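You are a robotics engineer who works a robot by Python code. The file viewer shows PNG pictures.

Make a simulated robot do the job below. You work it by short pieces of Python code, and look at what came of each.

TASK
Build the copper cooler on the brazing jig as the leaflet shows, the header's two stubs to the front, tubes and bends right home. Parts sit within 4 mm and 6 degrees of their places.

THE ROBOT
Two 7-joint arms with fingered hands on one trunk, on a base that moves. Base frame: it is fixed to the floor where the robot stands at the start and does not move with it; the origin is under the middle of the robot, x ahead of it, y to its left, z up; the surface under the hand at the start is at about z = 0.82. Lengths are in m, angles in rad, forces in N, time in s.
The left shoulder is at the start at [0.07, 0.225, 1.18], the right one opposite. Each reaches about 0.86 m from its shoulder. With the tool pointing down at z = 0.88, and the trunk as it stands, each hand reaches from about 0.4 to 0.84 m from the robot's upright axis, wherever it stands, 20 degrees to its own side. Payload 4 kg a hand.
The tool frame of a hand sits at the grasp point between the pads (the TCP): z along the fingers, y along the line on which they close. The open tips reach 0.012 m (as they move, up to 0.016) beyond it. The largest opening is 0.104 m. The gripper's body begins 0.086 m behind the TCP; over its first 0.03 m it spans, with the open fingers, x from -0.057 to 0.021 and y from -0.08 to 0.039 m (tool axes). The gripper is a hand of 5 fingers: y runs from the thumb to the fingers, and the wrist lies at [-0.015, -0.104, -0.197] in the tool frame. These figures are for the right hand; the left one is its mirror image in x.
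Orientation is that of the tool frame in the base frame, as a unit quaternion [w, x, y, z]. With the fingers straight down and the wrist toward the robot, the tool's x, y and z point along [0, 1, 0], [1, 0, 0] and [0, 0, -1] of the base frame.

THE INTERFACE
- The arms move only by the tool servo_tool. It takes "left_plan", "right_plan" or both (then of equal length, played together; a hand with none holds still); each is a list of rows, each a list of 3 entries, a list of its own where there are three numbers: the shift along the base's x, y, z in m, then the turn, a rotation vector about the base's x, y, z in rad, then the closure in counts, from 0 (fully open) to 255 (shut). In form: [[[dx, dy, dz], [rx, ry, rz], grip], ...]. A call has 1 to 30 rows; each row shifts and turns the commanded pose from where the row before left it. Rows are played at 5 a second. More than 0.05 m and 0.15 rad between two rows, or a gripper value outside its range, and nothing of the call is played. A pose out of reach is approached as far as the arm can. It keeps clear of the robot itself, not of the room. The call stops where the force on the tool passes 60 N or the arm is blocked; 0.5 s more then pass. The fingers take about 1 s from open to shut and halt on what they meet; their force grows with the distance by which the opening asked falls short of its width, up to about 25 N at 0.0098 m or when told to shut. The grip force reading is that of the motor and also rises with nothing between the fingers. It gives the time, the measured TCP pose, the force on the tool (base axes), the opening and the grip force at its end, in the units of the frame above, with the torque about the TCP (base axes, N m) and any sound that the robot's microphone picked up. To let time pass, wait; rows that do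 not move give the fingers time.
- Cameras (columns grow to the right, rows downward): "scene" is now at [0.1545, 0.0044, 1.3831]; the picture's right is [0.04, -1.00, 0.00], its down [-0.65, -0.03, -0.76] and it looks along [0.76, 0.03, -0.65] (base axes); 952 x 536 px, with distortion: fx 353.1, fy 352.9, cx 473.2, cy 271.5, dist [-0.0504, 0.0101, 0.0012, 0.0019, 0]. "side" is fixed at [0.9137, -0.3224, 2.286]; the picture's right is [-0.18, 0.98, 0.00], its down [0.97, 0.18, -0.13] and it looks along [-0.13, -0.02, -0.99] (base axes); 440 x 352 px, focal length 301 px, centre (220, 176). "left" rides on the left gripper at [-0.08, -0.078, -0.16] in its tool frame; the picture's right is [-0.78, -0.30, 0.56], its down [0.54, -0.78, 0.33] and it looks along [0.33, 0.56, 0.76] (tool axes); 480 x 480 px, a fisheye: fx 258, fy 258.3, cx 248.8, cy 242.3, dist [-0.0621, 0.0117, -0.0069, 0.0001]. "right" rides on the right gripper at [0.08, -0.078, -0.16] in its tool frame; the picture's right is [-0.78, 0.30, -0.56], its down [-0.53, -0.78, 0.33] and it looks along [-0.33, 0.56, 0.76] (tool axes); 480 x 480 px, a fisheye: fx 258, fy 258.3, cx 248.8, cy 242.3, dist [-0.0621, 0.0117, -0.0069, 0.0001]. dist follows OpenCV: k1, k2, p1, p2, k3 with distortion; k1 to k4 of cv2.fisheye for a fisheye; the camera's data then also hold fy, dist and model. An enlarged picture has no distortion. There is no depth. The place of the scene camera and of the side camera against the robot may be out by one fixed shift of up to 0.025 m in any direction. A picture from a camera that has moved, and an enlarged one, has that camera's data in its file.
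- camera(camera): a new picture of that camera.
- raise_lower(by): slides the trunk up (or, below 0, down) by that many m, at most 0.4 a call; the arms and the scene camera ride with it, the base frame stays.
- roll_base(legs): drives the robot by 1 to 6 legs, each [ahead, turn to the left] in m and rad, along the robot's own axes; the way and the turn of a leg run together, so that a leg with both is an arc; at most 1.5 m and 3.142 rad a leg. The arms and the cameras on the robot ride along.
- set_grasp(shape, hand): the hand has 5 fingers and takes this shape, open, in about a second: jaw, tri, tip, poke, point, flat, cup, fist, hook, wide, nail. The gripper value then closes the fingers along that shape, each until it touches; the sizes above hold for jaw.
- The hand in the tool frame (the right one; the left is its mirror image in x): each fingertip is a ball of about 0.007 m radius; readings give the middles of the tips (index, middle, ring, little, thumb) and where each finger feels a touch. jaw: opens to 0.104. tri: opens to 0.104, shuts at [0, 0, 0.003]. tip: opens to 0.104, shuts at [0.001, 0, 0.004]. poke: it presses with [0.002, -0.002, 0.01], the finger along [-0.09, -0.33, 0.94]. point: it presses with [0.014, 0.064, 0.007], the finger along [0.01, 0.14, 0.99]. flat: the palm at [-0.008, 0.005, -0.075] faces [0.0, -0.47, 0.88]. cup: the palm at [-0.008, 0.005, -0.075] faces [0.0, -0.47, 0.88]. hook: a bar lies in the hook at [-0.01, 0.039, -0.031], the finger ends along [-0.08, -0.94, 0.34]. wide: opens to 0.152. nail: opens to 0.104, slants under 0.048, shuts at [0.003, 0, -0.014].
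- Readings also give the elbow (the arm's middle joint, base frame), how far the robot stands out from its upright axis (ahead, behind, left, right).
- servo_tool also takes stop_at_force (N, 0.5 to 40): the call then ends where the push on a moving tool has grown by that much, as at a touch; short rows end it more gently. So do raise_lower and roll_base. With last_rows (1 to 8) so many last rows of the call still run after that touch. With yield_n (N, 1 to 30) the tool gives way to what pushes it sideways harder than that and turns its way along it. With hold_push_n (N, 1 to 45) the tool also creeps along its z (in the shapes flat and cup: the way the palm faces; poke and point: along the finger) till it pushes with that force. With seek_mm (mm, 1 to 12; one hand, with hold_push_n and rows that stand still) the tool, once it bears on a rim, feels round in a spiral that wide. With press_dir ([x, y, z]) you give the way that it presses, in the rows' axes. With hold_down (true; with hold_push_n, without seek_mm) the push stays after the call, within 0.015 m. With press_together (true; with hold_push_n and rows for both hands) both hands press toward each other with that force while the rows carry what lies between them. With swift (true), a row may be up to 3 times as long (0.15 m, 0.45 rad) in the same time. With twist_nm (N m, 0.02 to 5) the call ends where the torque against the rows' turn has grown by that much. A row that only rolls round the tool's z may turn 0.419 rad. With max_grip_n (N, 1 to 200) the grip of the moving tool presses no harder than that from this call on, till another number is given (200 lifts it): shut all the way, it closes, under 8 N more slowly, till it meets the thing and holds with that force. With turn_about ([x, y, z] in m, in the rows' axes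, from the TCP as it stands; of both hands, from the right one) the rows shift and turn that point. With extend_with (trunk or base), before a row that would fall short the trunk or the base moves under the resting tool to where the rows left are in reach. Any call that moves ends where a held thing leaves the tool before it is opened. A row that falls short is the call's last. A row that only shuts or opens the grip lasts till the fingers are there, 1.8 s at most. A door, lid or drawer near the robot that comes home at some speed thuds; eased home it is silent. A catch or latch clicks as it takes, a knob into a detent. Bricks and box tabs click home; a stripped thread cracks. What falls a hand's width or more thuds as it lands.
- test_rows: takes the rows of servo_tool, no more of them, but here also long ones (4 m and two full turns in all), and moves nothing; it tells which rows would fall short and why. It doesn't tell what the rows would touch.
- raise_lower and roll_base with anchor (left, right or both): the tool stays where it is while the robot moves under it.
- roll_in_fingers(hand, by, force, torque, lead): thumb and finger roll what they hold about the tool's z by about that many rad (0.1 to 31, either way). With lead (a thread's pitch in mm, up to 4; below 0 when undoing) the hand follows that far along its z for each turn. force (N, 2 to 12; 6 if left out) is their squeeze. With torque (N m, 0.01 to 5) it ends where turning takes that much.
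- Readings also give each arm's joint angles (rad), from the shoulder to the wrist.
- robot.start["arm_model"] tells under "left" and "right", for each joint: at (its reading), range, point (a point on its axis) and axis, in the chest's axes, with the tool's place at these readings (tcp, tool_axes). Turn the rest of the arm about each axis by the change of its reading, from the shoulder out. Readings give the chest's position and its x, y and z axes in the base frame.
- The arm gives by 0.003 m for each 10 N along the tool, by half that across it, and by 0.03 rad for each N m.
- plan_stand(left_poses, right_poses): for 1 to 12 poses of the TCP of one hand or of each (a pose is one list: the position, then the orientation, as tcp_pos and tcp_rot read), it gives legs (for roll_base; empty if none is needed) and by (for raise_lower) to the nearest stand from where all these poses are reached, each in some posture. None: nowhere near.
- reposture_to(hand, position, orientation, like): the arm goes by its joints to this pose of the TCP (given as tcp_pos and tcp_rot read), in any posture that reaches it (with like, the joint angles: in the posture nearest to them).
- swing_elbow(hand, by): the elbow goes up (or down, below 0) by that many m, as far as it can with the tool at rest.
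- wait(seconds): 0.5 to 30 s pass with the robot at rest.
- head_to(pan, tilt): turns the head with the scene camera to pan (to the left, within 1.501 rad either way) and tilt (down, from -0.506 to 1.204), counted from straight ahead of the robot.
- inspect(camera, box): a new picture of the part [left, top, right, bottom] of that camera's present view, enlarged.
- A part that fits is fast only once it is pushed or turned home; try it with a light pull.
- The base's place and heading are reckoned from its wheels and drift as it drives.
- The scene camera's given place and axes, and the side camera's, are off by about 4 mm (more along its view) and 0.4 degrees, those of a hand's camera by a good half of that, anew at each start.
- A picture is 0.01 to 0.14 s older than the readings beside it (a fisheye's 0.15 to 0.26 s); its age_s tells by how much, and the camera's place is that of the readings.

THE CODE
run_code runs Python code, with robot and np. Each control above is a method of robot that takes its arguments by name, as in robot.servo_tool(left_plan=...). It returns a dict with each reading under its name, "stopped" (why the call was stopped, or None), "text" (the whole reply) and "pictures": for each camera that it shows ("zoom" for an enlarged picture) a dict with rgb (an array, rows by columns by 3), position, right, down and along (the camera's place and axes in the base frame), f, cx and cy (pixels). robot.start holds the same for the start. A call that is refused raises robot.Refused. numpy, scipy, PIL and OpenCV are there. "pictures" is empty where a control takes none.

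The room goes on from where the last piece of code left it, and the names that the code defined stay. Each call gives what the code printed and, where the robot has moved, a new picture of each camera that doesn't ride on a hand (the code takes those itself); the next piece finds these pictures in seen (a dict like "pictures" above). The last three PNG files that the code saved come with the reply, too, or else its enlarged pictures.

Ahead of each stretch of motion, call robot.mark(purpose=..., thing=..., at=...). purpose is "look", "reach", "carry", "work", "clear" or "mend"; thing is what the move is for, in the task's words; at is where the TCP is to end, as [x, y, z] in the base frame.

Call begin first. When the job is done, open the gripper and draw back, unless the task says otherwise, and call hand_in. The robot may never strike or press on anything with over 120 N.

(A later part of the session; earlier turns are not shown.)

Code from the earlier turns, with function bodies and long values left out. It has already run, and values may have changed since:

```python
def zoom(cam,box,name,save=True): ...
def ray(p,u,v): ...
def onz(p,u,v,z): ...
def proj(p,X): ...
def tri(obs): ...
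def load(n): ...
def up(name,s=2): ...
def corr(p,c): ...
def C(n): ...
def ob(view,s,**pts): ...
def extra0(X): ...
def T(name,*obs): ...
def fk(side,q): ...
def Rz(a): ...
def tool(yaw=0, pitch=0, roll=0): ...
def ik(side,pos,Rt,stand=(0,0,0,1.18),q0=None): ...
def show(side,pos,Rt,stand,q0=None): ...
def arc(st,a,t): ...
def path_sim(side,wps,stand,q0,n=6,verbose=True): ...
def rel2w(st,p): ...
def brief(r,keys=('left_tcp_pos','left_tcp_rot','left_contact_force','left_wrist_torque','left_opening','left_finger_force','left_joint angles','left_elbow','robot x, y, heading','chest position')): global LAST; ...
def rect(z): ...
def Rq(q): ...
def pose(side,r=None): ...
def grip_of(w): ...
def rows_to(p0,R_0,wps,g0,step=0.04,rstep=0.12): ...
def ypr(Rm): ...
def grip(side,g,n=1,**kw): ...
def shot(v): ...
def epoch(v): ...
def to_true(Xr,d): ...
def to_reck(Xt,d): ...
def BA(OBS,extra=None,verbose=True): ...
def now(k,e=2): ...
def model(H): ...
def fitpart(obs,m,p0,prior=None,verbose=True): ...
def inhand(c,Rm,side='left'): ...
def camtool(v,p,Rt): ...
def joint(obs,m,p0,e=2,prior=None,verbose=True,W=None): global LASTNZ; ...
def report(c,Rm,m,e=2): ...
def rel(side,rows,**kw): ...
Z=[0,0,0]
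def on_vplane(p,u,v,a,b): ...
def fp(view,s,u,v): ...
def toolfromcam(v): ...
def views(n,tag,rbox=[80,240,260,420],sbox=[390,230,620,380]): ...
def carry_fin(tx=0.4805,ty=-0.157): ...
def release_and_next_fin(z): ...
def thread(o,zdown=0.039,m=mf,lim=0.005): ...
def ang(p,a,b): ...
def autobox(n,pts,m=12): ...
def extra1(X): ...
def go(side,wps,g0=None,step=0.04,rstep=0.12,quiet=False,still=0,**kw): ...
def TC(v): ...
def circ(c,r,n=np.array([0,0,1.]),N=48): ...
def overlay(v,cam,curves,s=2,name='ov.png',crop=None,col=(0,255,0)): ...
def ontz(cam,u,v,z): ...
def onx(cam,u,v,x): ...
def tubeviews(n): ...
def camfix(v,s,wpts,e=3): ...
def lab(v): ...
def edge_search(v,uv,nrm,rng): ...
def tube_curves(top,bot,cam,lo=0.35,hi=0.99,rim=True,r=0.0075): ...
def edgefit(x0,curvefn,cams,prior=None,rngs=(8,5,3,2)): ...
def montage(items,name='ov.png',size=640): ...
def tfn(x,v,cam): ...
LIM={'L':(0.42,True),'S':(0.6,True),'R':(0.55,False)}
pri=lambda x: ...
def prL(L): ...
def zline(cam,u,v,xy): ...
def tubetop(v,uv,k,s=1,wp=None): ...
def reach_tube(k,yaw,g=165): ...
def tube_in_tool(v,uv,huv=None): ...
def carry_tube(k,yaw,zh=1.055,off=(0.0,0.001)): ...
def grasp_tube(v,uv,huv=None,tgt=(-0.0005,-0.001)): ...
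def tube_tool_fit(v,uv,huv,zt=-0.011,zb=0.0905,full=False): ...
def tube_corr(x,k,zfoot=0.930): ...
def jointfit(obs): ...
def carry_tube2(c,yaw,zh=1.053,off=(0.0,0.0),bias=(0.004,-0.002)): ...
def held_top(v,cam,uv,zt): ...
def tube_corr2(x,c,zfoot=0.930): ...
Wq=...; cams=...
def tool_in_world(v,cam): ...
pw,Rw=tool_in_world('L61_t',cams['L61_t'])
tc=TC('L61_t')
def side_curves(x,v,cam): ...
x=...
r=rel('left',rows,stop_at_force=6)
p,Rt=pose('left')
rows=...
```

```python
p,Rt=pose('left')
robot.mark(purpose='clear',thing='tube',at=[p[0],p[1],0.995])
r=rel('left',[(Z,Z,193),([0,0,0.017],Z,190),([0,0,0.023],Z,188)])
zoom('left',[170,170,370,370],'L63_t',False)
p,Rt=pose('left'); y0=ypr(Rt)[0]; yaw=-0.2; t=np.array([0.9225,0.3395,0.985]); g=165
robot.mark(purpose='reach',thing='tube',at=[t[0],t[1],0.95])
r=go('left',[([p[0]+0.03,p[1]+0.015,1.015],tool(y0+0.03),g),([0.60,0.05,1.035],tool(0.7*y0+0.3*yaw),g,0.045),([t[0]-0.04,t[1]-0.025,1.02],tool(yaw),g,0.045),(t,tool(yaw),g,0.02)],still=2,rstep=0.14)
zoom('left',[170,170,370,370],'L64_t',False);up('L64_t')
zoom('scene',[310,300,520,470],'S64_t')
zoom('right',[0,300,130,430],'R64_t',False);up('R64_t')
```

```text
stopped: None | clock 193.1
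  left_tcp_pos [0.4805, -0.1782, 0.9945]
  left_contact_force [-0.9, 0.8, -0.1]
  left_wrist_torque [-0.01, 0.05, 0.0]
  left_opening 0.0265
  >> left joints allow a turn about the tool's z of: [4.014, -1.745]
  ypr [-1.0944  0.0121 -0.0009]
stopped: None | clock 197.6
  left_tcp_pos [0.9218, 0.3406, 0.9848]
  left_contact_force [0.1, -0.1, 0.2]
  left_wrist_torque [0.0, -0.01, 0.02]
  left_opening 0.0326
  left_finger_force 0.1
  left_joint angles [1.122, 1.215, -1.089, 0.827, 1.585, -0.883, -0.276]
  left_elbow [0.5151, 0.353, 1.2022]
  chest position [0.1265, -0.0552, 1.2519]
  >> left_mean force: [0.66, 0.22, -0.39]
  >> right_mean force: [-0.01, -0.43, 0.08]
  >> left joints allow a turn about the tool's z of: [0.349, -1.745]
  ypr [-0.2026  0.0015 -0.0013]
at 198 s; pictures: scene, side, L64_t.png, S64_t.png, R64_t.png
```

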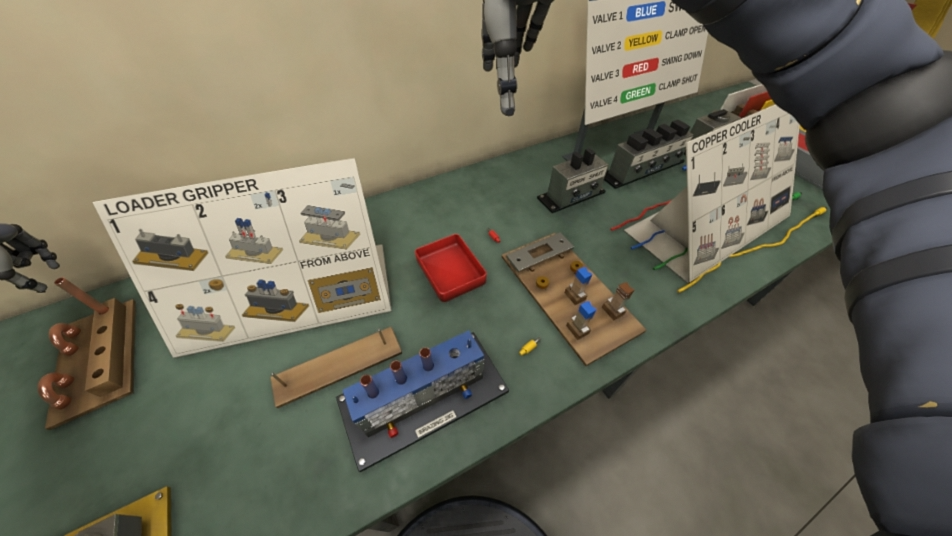

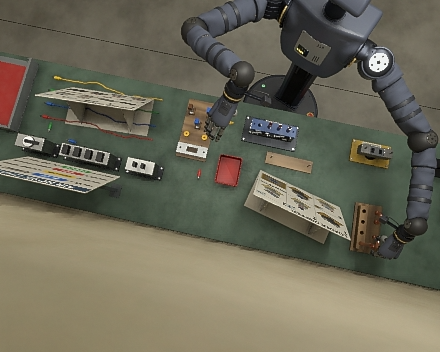

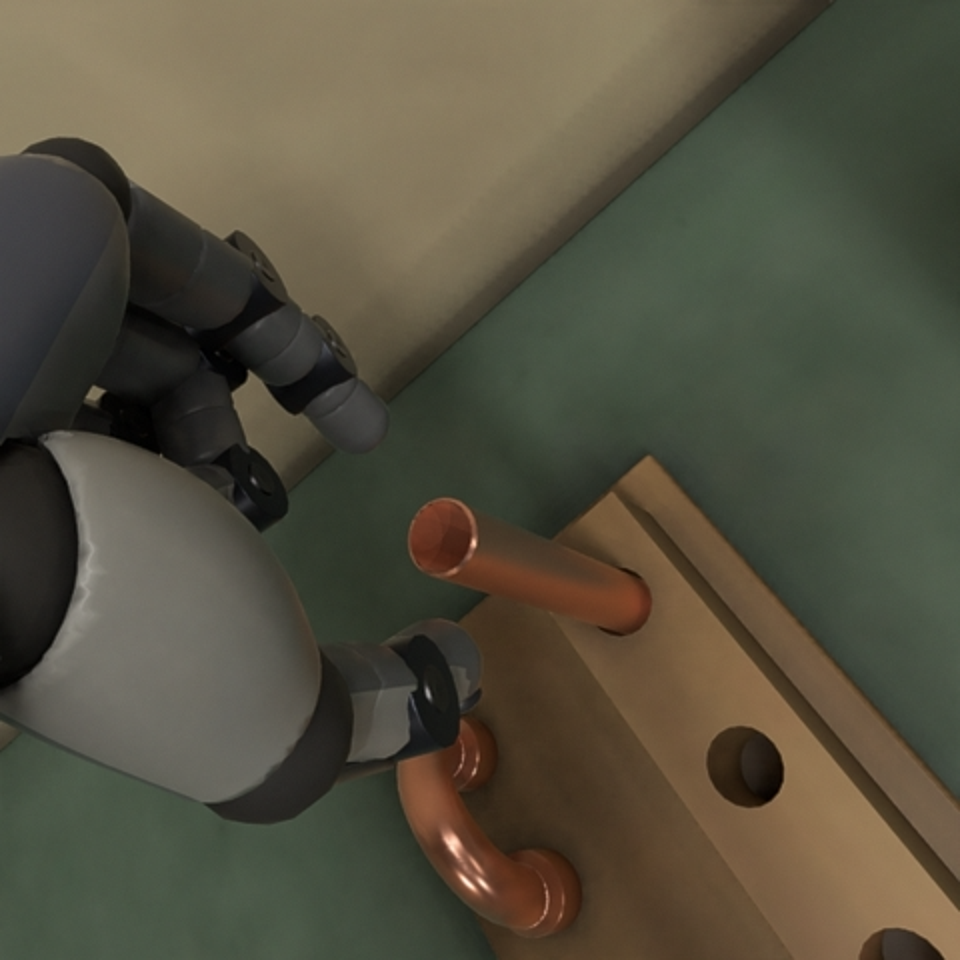

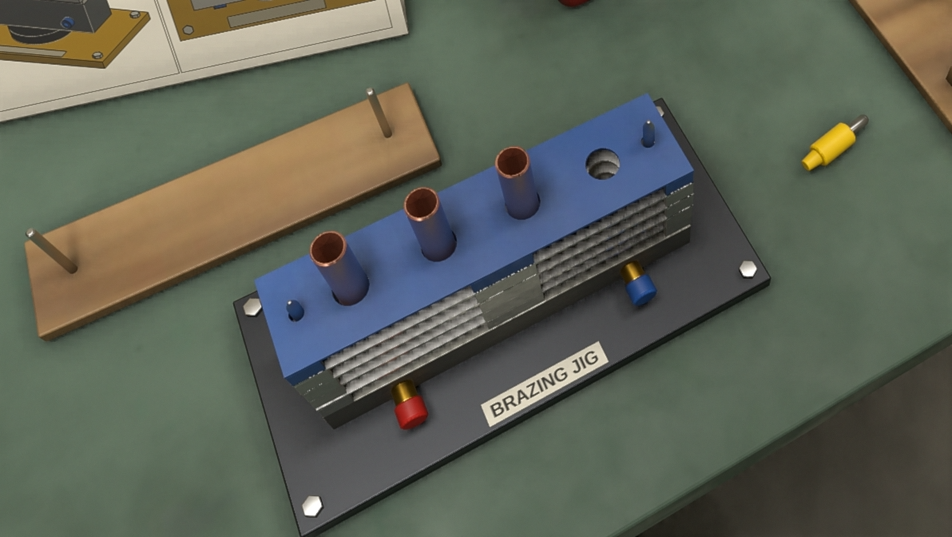

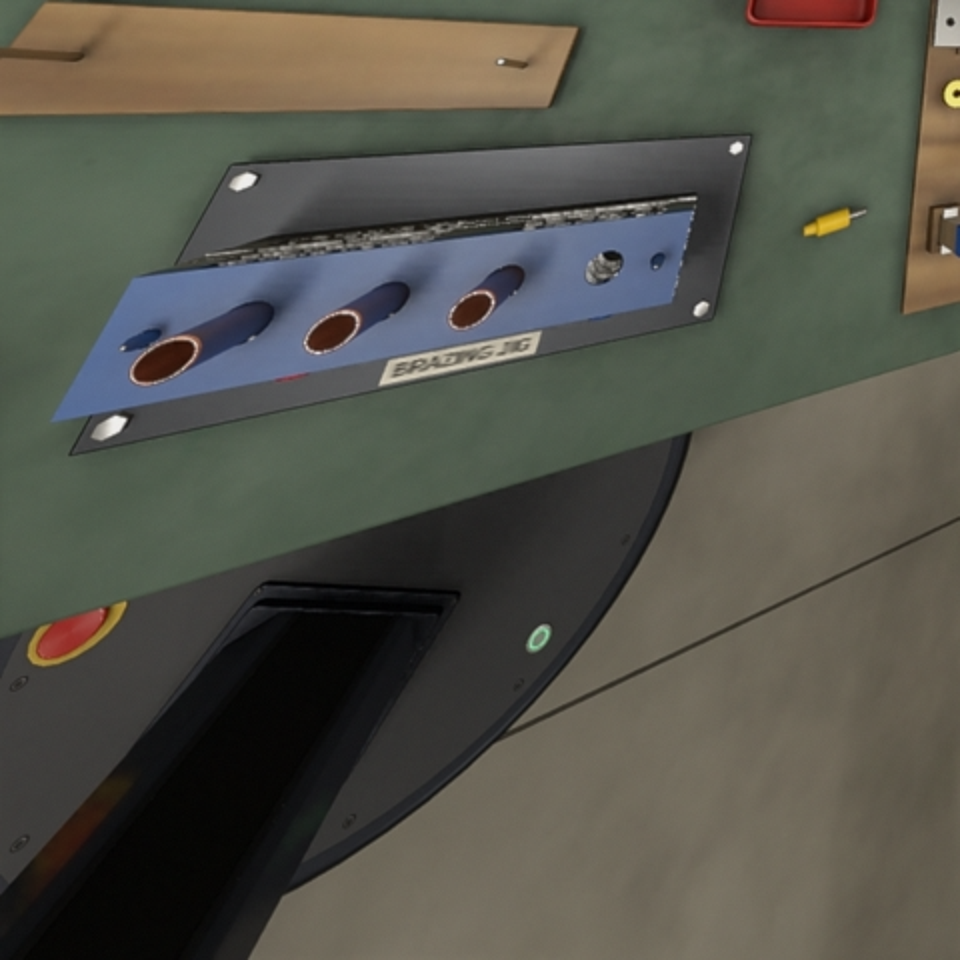

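```python
cams,Wq=jointfit({'S64_t':(1,{'c4':(602.3,164),'cBL':(256,279),'cFL':(284,377),'cFR':(692.5,171),'cBR':(647.5,94),'tipL':(290,300.5),'tipR':(648.5,121.5),'bFL':(312.5,506.5),'bFR':(748.3,269.5),'bBL':(252.5,306.5)}),
 'R64_t':(2,{'c4':(603.5,267),'bBL':(242.5,181),'bBR':(736.5,148),'bFR':(701,309),'bFL':(109,427),'cFL':(50,422),'cFR':(671,302),'cBL':(133,279)})})
TOPS={}
for k,a,b in (('c1',(165,360),(328,247.5)),('c2',(333,331.5),(421.5,203.5)),('c3',(471.5,309.5),(512,161.5))):
    t,e=tri([(cams['R64_t'],a[0]/2,a[1]/2),(cams['S64_t'],*b)])
    x=edgefit(np.r_[t],lambda x,v_,cam:[circ(x[:3],0.0079,N=40)],cams,rngs=(2,1.5)); print(k,t,e,x); TOPS[k]=x
print(Wq['c4'])
t,Rc=tube_in_tool('L64_t',(442.5,537),(620,601))
zoom('left',[200,300,380,480],'L64_b',False);up('L64_b')
```

```text
plate shift [0.0003 0.001  0.0022] rms 0.4671812136896336
 edge fit median |r| 0.20
c1 [ 0.48   -0.0882  0.9727] [0.0001, 0.0001] [ 0.4801 -0.088   0.9719]
 edge fit median |r| 0.28
c2 [ 0.4792 -0.1314  0.9724] [0.0002, 0.0002] [ 0.4793 -0.1312  0.972 ]
 edge fit median |r| 0.19
c3 [ 0.4778 -0.1752  0.9728] [0.0002, 0.0002] [ 0.478  -0.1752  0.9721]
[ 0.4773 -0.2194  0.926 ]
 edge fit median |r| 0.09
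tool [0.0002 0.0023 0.0235] [-0.0006  0.0014  0.0213] pc [0.9205 0.3412 0.9852] [0.9218 0.3406 0.9848]
hole [0.0009 0.0029 0.125 ]
at 198 s; pictures: L64_b.png
```

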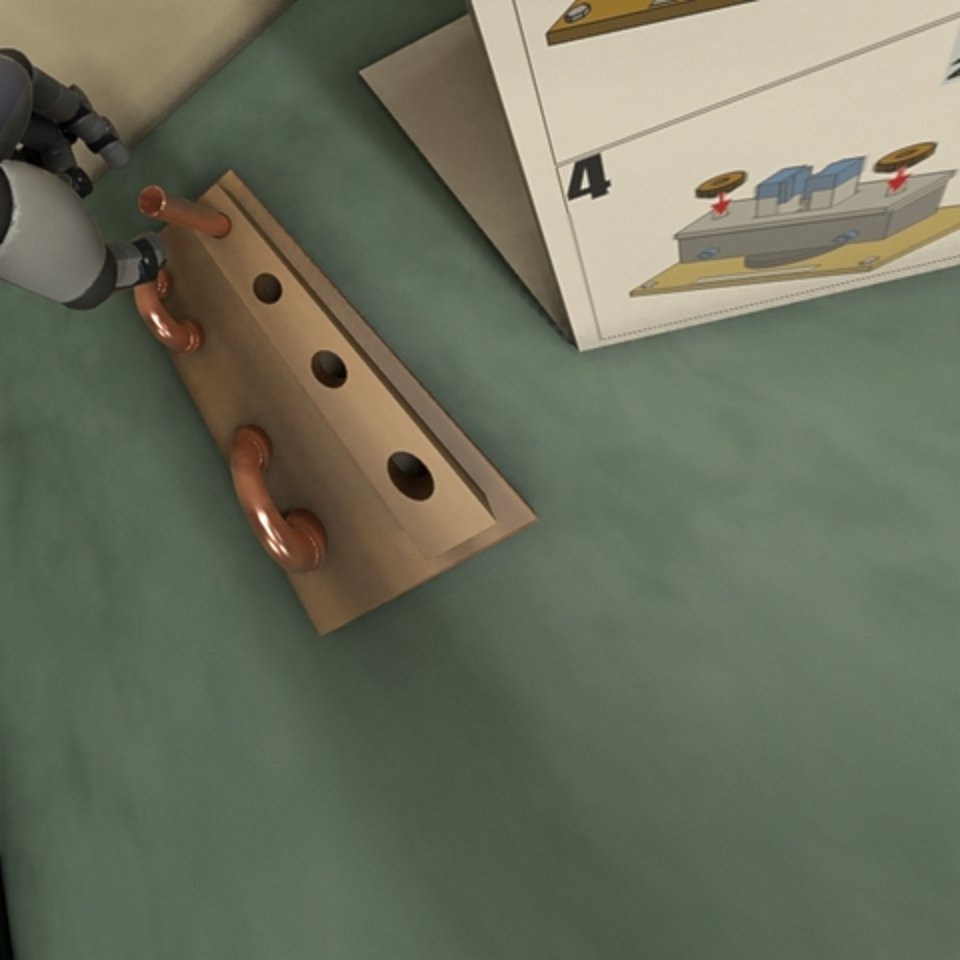

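```python
zoom('left',[225,340,305,420],'L64_n',False);up('L64_n')
zoom('scene',[20,300,140,420],'S64_b')
d=Rc@np.array([t[0]-0.0015,t[1]-0.0008,0]); dz=t[2]+0.011; print(d,dz)
r=rel('left',[([d[0],d[1],-0.01],Z,175),([0,0,-(dz-0.01)*0.6],Z,182),([0,0,-(dz-0.01)*0.4],Z,190),(Z,Z,190)])
zoom('left',[170,170,370,370],'L65_t',False);up('L65_t')
```

```text
[ 0.0012 -0.0015 -0.    ] 0.034501538130834106
stopped: None | clock 198.5
  left_tcp_pos [0.9246, 0.3384, 0.9492]
  left_contact_force [0.1, 0.7, 0.1]
  left_wrist_torque [-0.01, 0.02, 0.0]
  left_opening 0.027
  >> left joints allow a turn about the tool's z of: [0.349, -1.571]
  ypr [-0.2026  0.0015 -0.0013]
at 199 s; pictures: scene, side, L64_n.png, S64_b.png, L65_t.png
```

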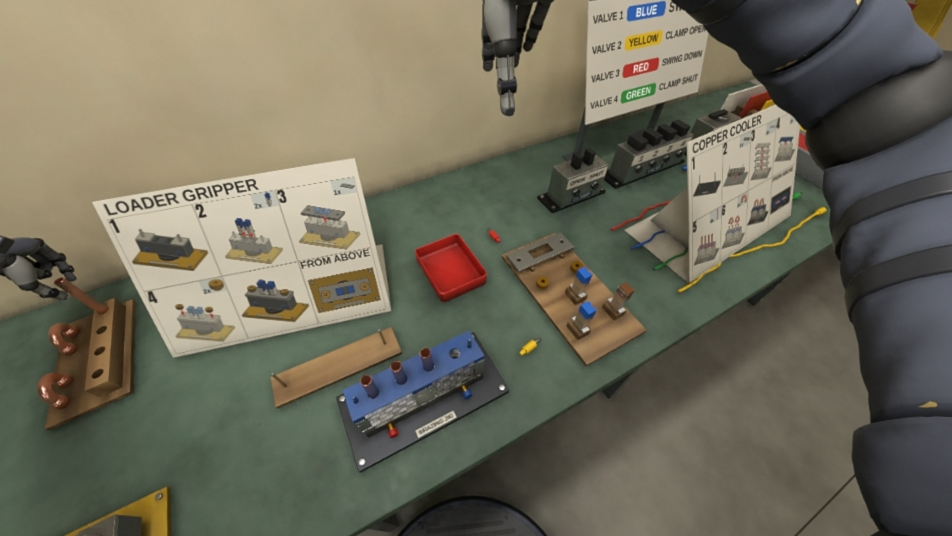

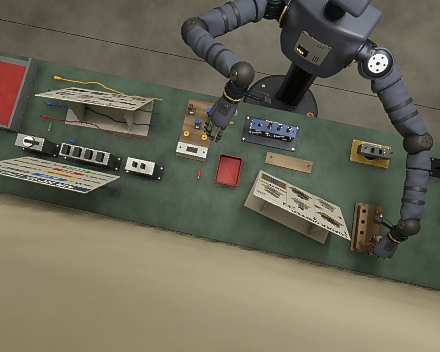

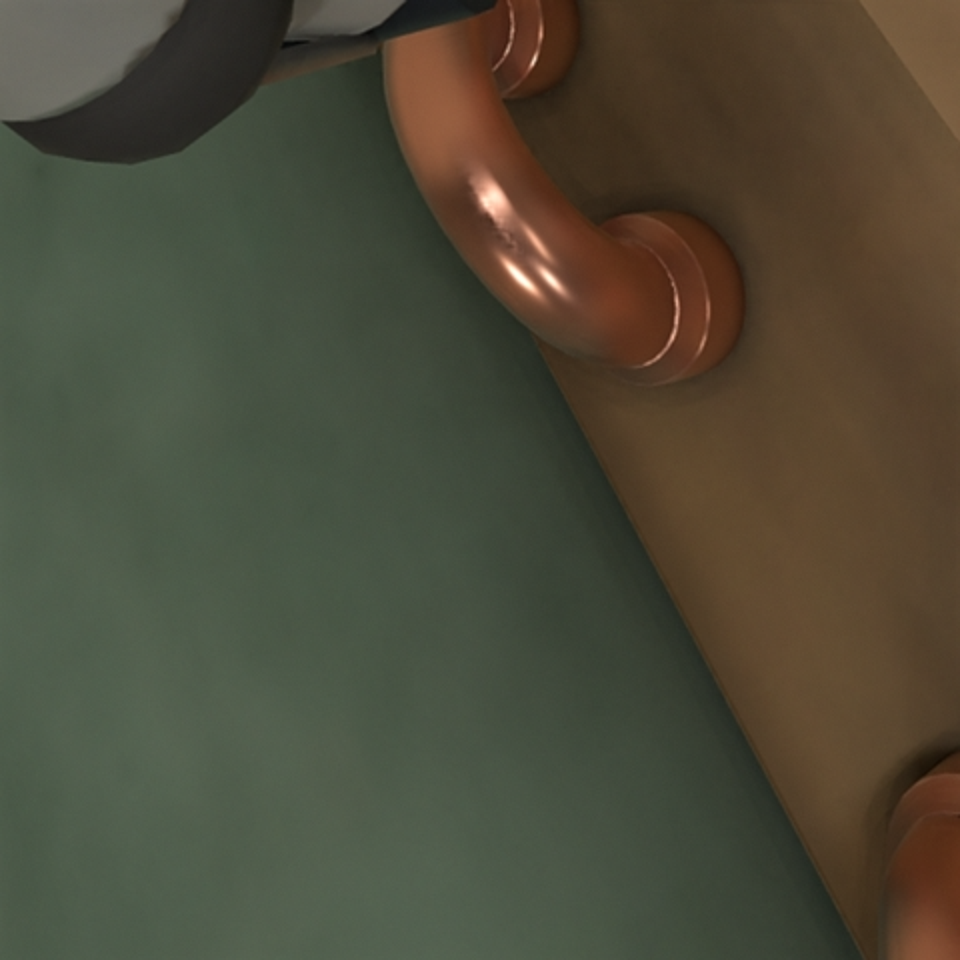

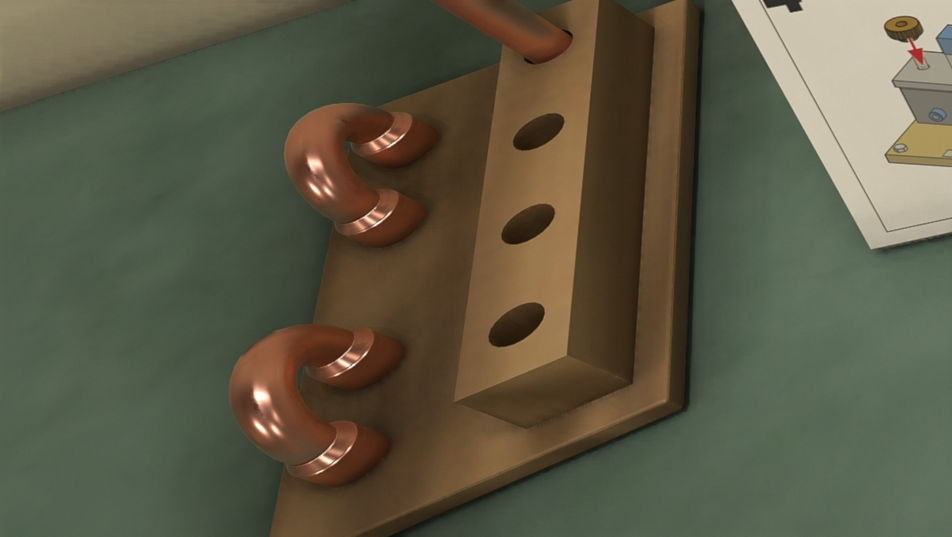

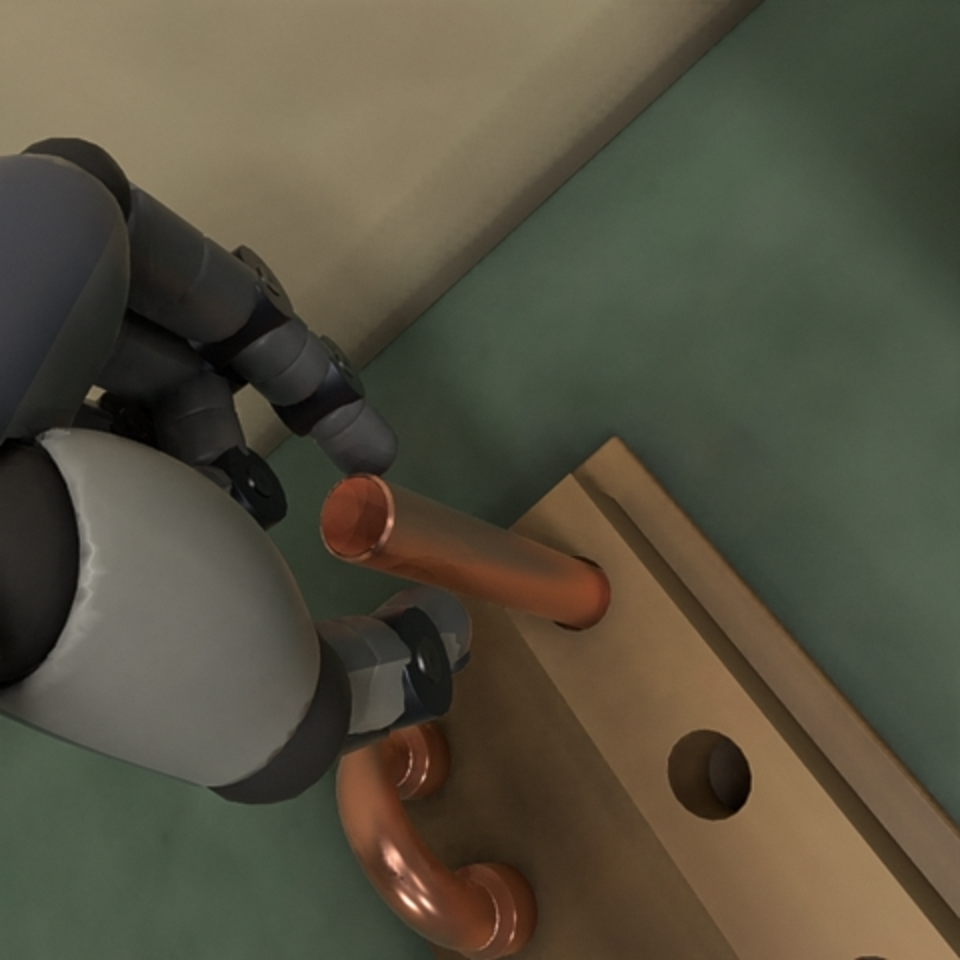

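```python
zoom('left',[290,380,390,480],'L65_n',False)
zoom('left',[215,300,295,380],'L65_f',False)
zoom('left',[200,300,380,480],'L65_b',False)
t,Rc=tube_in_tool('L65_t',(357,518),(578,593))
d=Rc@np.array([t[0]-0.0002,np.clip(t[1]+0.0003,-0.001,0.001),0]); print(d)
assert np.abs(d).max()<0.003
r=rel('left',[(d,Z,197),(Z,Z,255)],max_grip_n=12)
print(r['left_fingertips'][0],r['left_fingertips'][4],r.get('left_touch'),r['left_finger_force'],r['left_opening'])
zoom('left',[170,170,370,370],'L66_t',False);up('L66_t')
```

```text
edge fit median |r| 0.12
tool [-0.0016 -0.0021 -0.0123] [ 0.0001 -0.0004 -0.0092] pc [0.9249 0.3376 0.9492] [0.9246 0.3384 0.9492]
hole [-0.0003 -0.0005  0.0892]
[-0.0013 -0.0015  0.    ]
stopped: None | clock 199.8
  left_tcp_pos [0.922, 0.3373, 0.9482]
  left_contact_force [0.4, -0.4, -0.3]
  left_wrist_torque [0.02, -0.05, -0.02]
  left_opening 0.0114
  >> left_touch: [[-0.0017, 0.0079, 0.0039], -, -, -, [0.0002, -0.008, 0.0034]]
  >> left joints allow a turn about the tool's z of: [0.349, -1.571]
  ypr [-0.2026  0.0015 -0.0013]
[-0.0008, 0.0113, 0.0038] [0.0, -0.0132, 0.0031] [[-0.0017, 0.0079, 0.0039], None, None, None, [0.0002, -0.008, 0.0034]] 11.8 0.0114
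at 200 s; pictures: scene, side, L66_t.png
```

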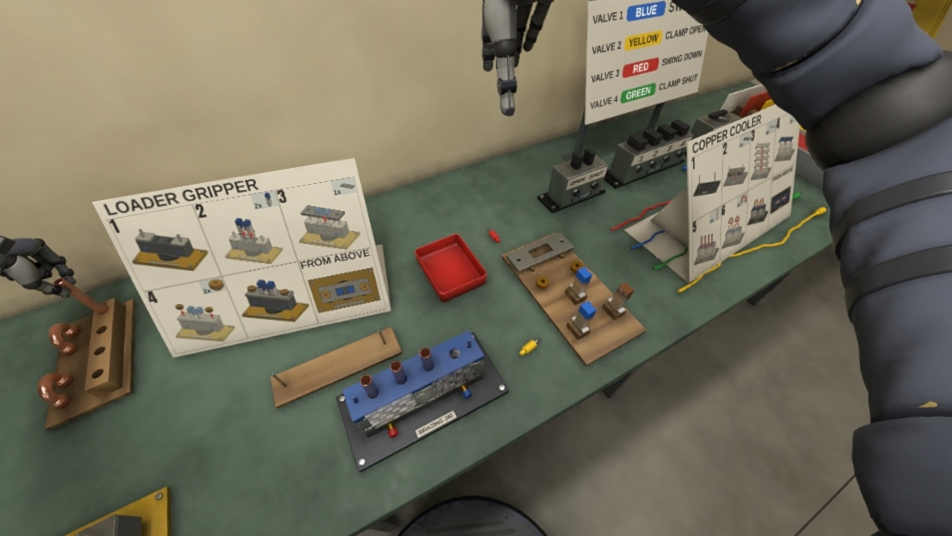

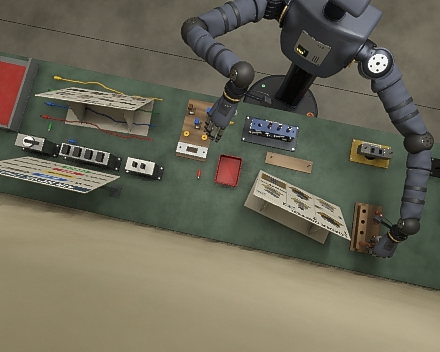

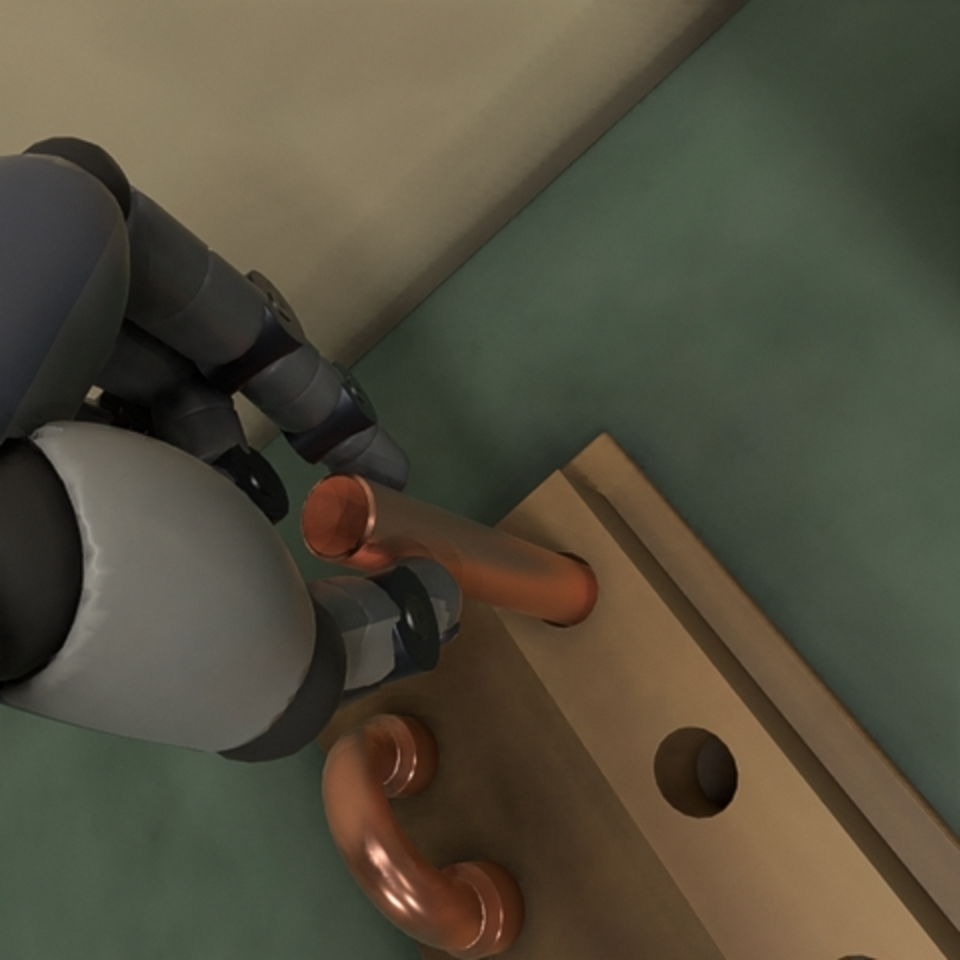

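```python
tc=TC('L66_t'); print([onz(tc,169,257.5,z) for z in (-0.011,-0.013)])
r=carry_tube2(Wq['c4'],-0.9,off=(0.001,0.0),bias=(0.002,-0.001))
print(r['left_fingertips'][0],r['left_fingertips'][4],r.get('left_touch'),r['left_finger_force'],r['left_opening'])
tubeviews(67)
```

```text
[array([ 0.0025,  0.001 , -0.011 ]), array([ 0.0014, -0.    , -0.013 ])]
stopped: None | clock 205.5
  left_tcp_pos [0.4795, -0.2229, 1.0562]
  left_contact_force [-0.8, 0.8, -0.5]
  left_wrist_torque [0.02, -0.05, -0.01]
  left_opening 0.0109
  left_finger_force 5.3
  left_joint angles [1.292, 0.414, -1.311, 2.32, 0.84, -1.679, 1.246]
  left_elbow [0.6026, 0.1095, 1.1727]
  chest position [0.1268, -0.0553, 1.2497]
  >> left_mean force: [-0.22, -0.23, -0.65]
  >> left_touch: [[0.0006, 0.0079, 0.0039], -, -, -, [-0.0004, -0.0081, 0.0033]]
  >> right_mean force: [0.21, -0.07, 0.08]
  >> left joints allow a turn about the tool's z of: [2.793, -1.92]
  ypr [-0.8938  0.0007  0.0019]
[-0.0008, 0.0113, 0.0038] [-0.0011, -0.0131, 0.0035] [[0.0006, 0.0079, 0.0039], None, None, None, [-0.0004, -0.0081, 0.0033]] 5.3 0.0109
at 206 s; pictures: scene, side, L67_t.png, S67_t.png, R67_t.png
```

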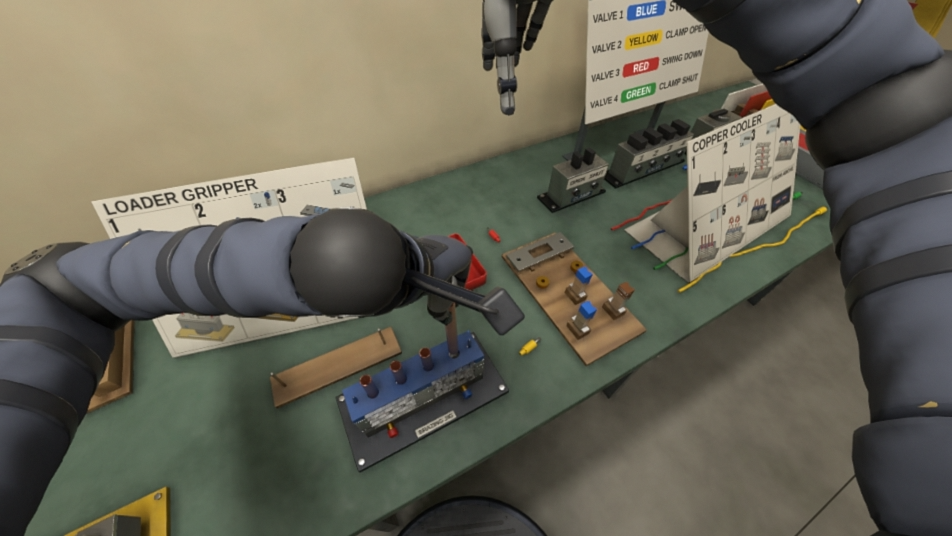

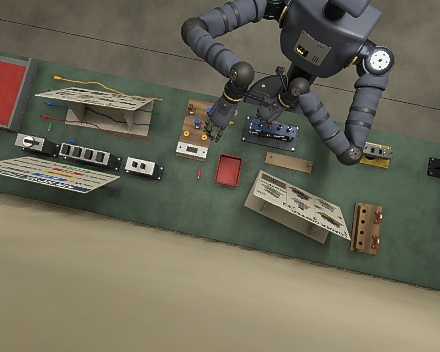

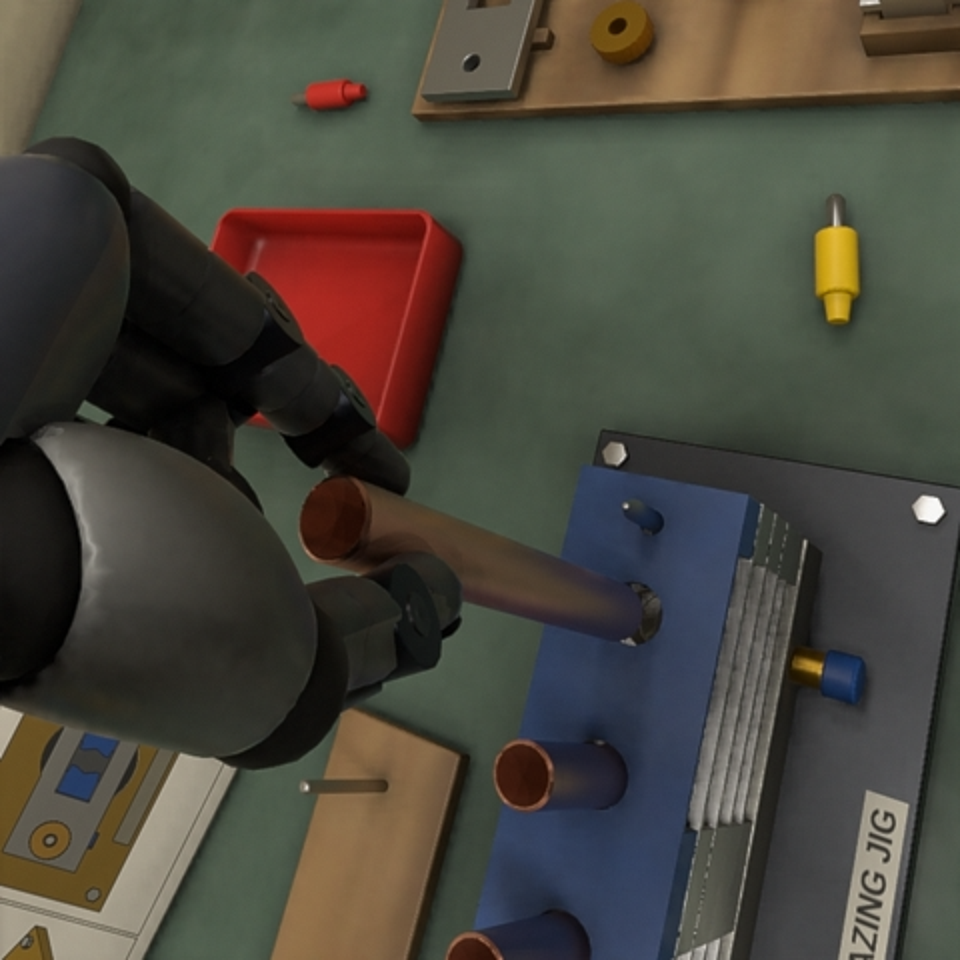

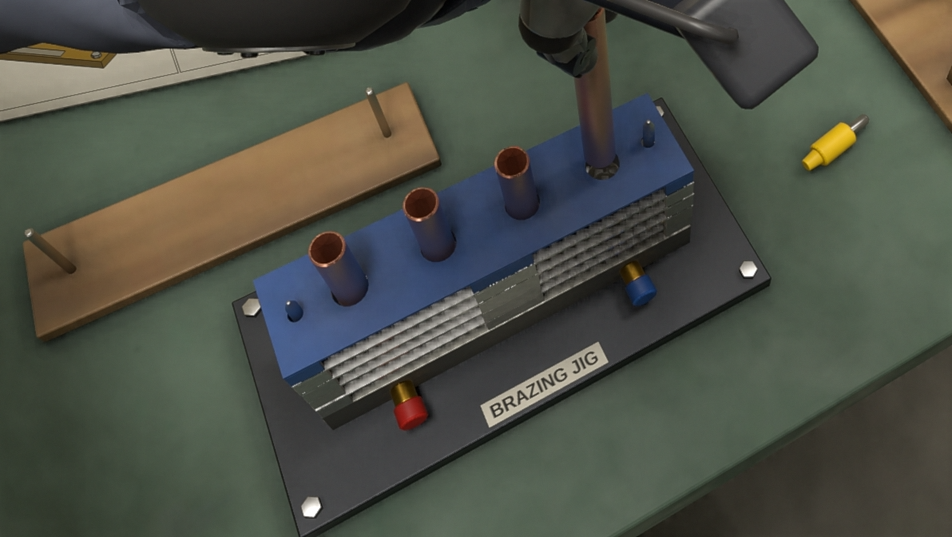

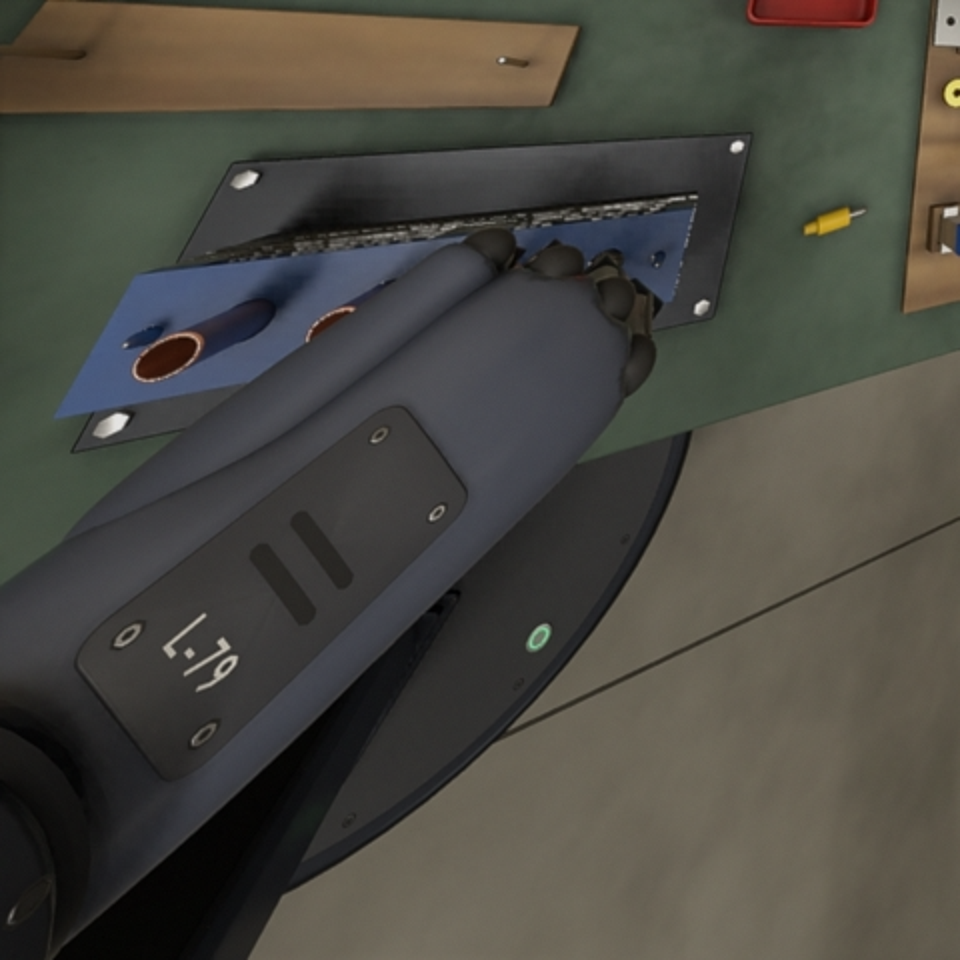

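```python
now0=now
EXTRA={'T1':np.array([0.4799,-0.0881,0.9727]),'T2':np.array([0.4792,-0.1313,0.9727]),'T3':np.array([0.4779,-0.1752,0.9727])}
def now(k,e=2): return EXTRA[k] if k in EXTRA else now0(k,e)
cams,Wq=jointfit({'L67_t':(2,{'cFR':(748,495),'cBR':(583,465),'tipR':(626,508),'bFR':(928,509.5),'bBR':(614,453),'T3':(523.5,775)}),
 'S67_t':(1,{'cBL':(254,279),'cFL':(282.5,377),'cFR':(692.5,171),'cBR':(647.5,94),'tipL':(289,300.5),'tipR':(648.5,121.5),'bFL':(311.5,507),'bFR':(748.3,269.5),'bBL':(251.5,306.5),'T1':(327,248),'T2':(421,204),'T3':(511.5,162)})})
cL=cams['L67_t']; cS=cams['S67_t']
pw,Rw=tool_in_world('L67_t',cL); print(pw,ypr(Rw),pose('left')[0])
top,tt=held_top('L67_t',cL,(335.5,519.5),-0.013); print(top,tt)
bot=onz(cL,613/2,610/2,top[2]-0.131); print(bot,onz(cS,599,153,top[2]-0.131))
LIM['S']=(0.45,False); z0=top[2]
for sg in (0.0005,0.004):
    x=edgefit(np.r_[top,bot,0.0079],tfn,cams,prior=lambda x:np.r_[prL(0.131)(x),[(x[2]-z0)/sg]*(6 if sg<0.001 else 1)],rngs=(3,2,2)); print(x,Wq['c4'])
montage([(v,c,tfn(x,v,c)+[circ(Wq['c4'],0.00875)]) for v,c in cams.items()],size=800)
```

```text
plate shift [0.0005 0.0009 0.0009] rms 0.5272759848813863
[ 0.4765 -0.2201  1.0572] [-0.8929 -0.0005  0.0014] [ 0.4795 -0.2229  1.0562]
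[ 0.4779 -0.2183  1.0702] [ 0.0022 -0.0005 -0.013 ]
[ 0.4778 -0.2186  0.9392] [ 0.4776 -0.2183  0.9392]
 edge fit median |r| 0.13
[ 0.4777 -0.2185  1.0702  0.4772 -0.2184  0.9392  0.0079] [ 0.4775 -0.2195  0.926 ]
 edge fit median |r| 0.12
[ 0.478  -0.2185  1.0698  0.4773 -0.2184  0.9388  0.0079] [ 0.4775 -0.2195  0.926 ]
at 206 s; pictures: ov.png
```

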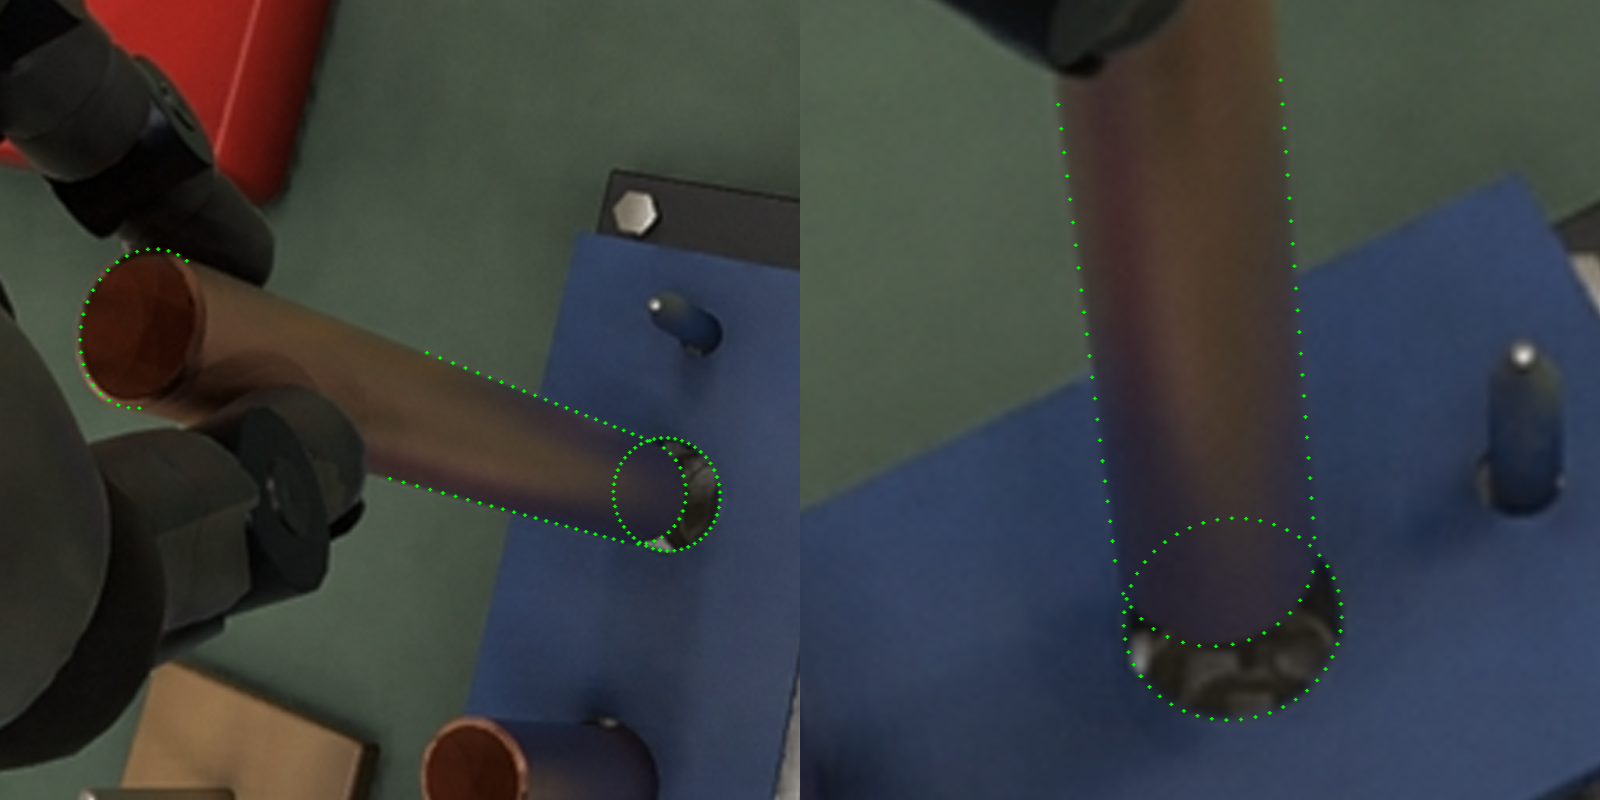

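```python
p,Rt=pose('left')
robot.mark(purpose='work',thing='tube',at=[p[0],p[1],0.959])
rows=[([-0.0005,-0.0012,-0.004],Z,None),([0,0,-0.004],Z,None),([0,0,-0.003],Z,None),([0,0,-0.003],Z,None),([0,0,-0.004],Z,None)]+[([0,0,-0.005],Z,None)]*15+[([0,0,-0.0025],Z,None)]*4
r=rel('left',rows,stop_at_force=5)
print(r.get('left_touch'),r['left_finger_force'])
tubeviews(68)
```

```text
stopped: stopped in row 24 (left hand): the force on the tool changed by as much as was asked; the commanded pose now lies on the row's line, as far along as the tool got | clock 211.0
  left_tcp_pos [0.4763, -0.2263, 0.9575]
  left_contact_force [-3.3, -4.3, -1.8]
  left_wrist_torque [-0.05, 0.05, 0.02]
  left_opening 0.0109
  >> left_touch: [[0.0023, 0.0049, 0.0032], -, -, -, [0.0011, -0.0044, 0.0023]]
  >> left joints allow a turn about the tool's z of: [4.189, -1.571]
  >> stopped in row 24 (left hand): the force on the tool changed by as much as was asked; the commanded pose now lies on the row's line, as far along as the tool got
  ypr [-0.8963 -0.      0.    ]
[[0.0023, 0.0049, 0.0032], None, None, None, [0.0011, -0.0044, 0.0023]] 9.8
at 211 s; pictures: scene, side, L68_t.png, S68_t.png, R68_t.png
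```

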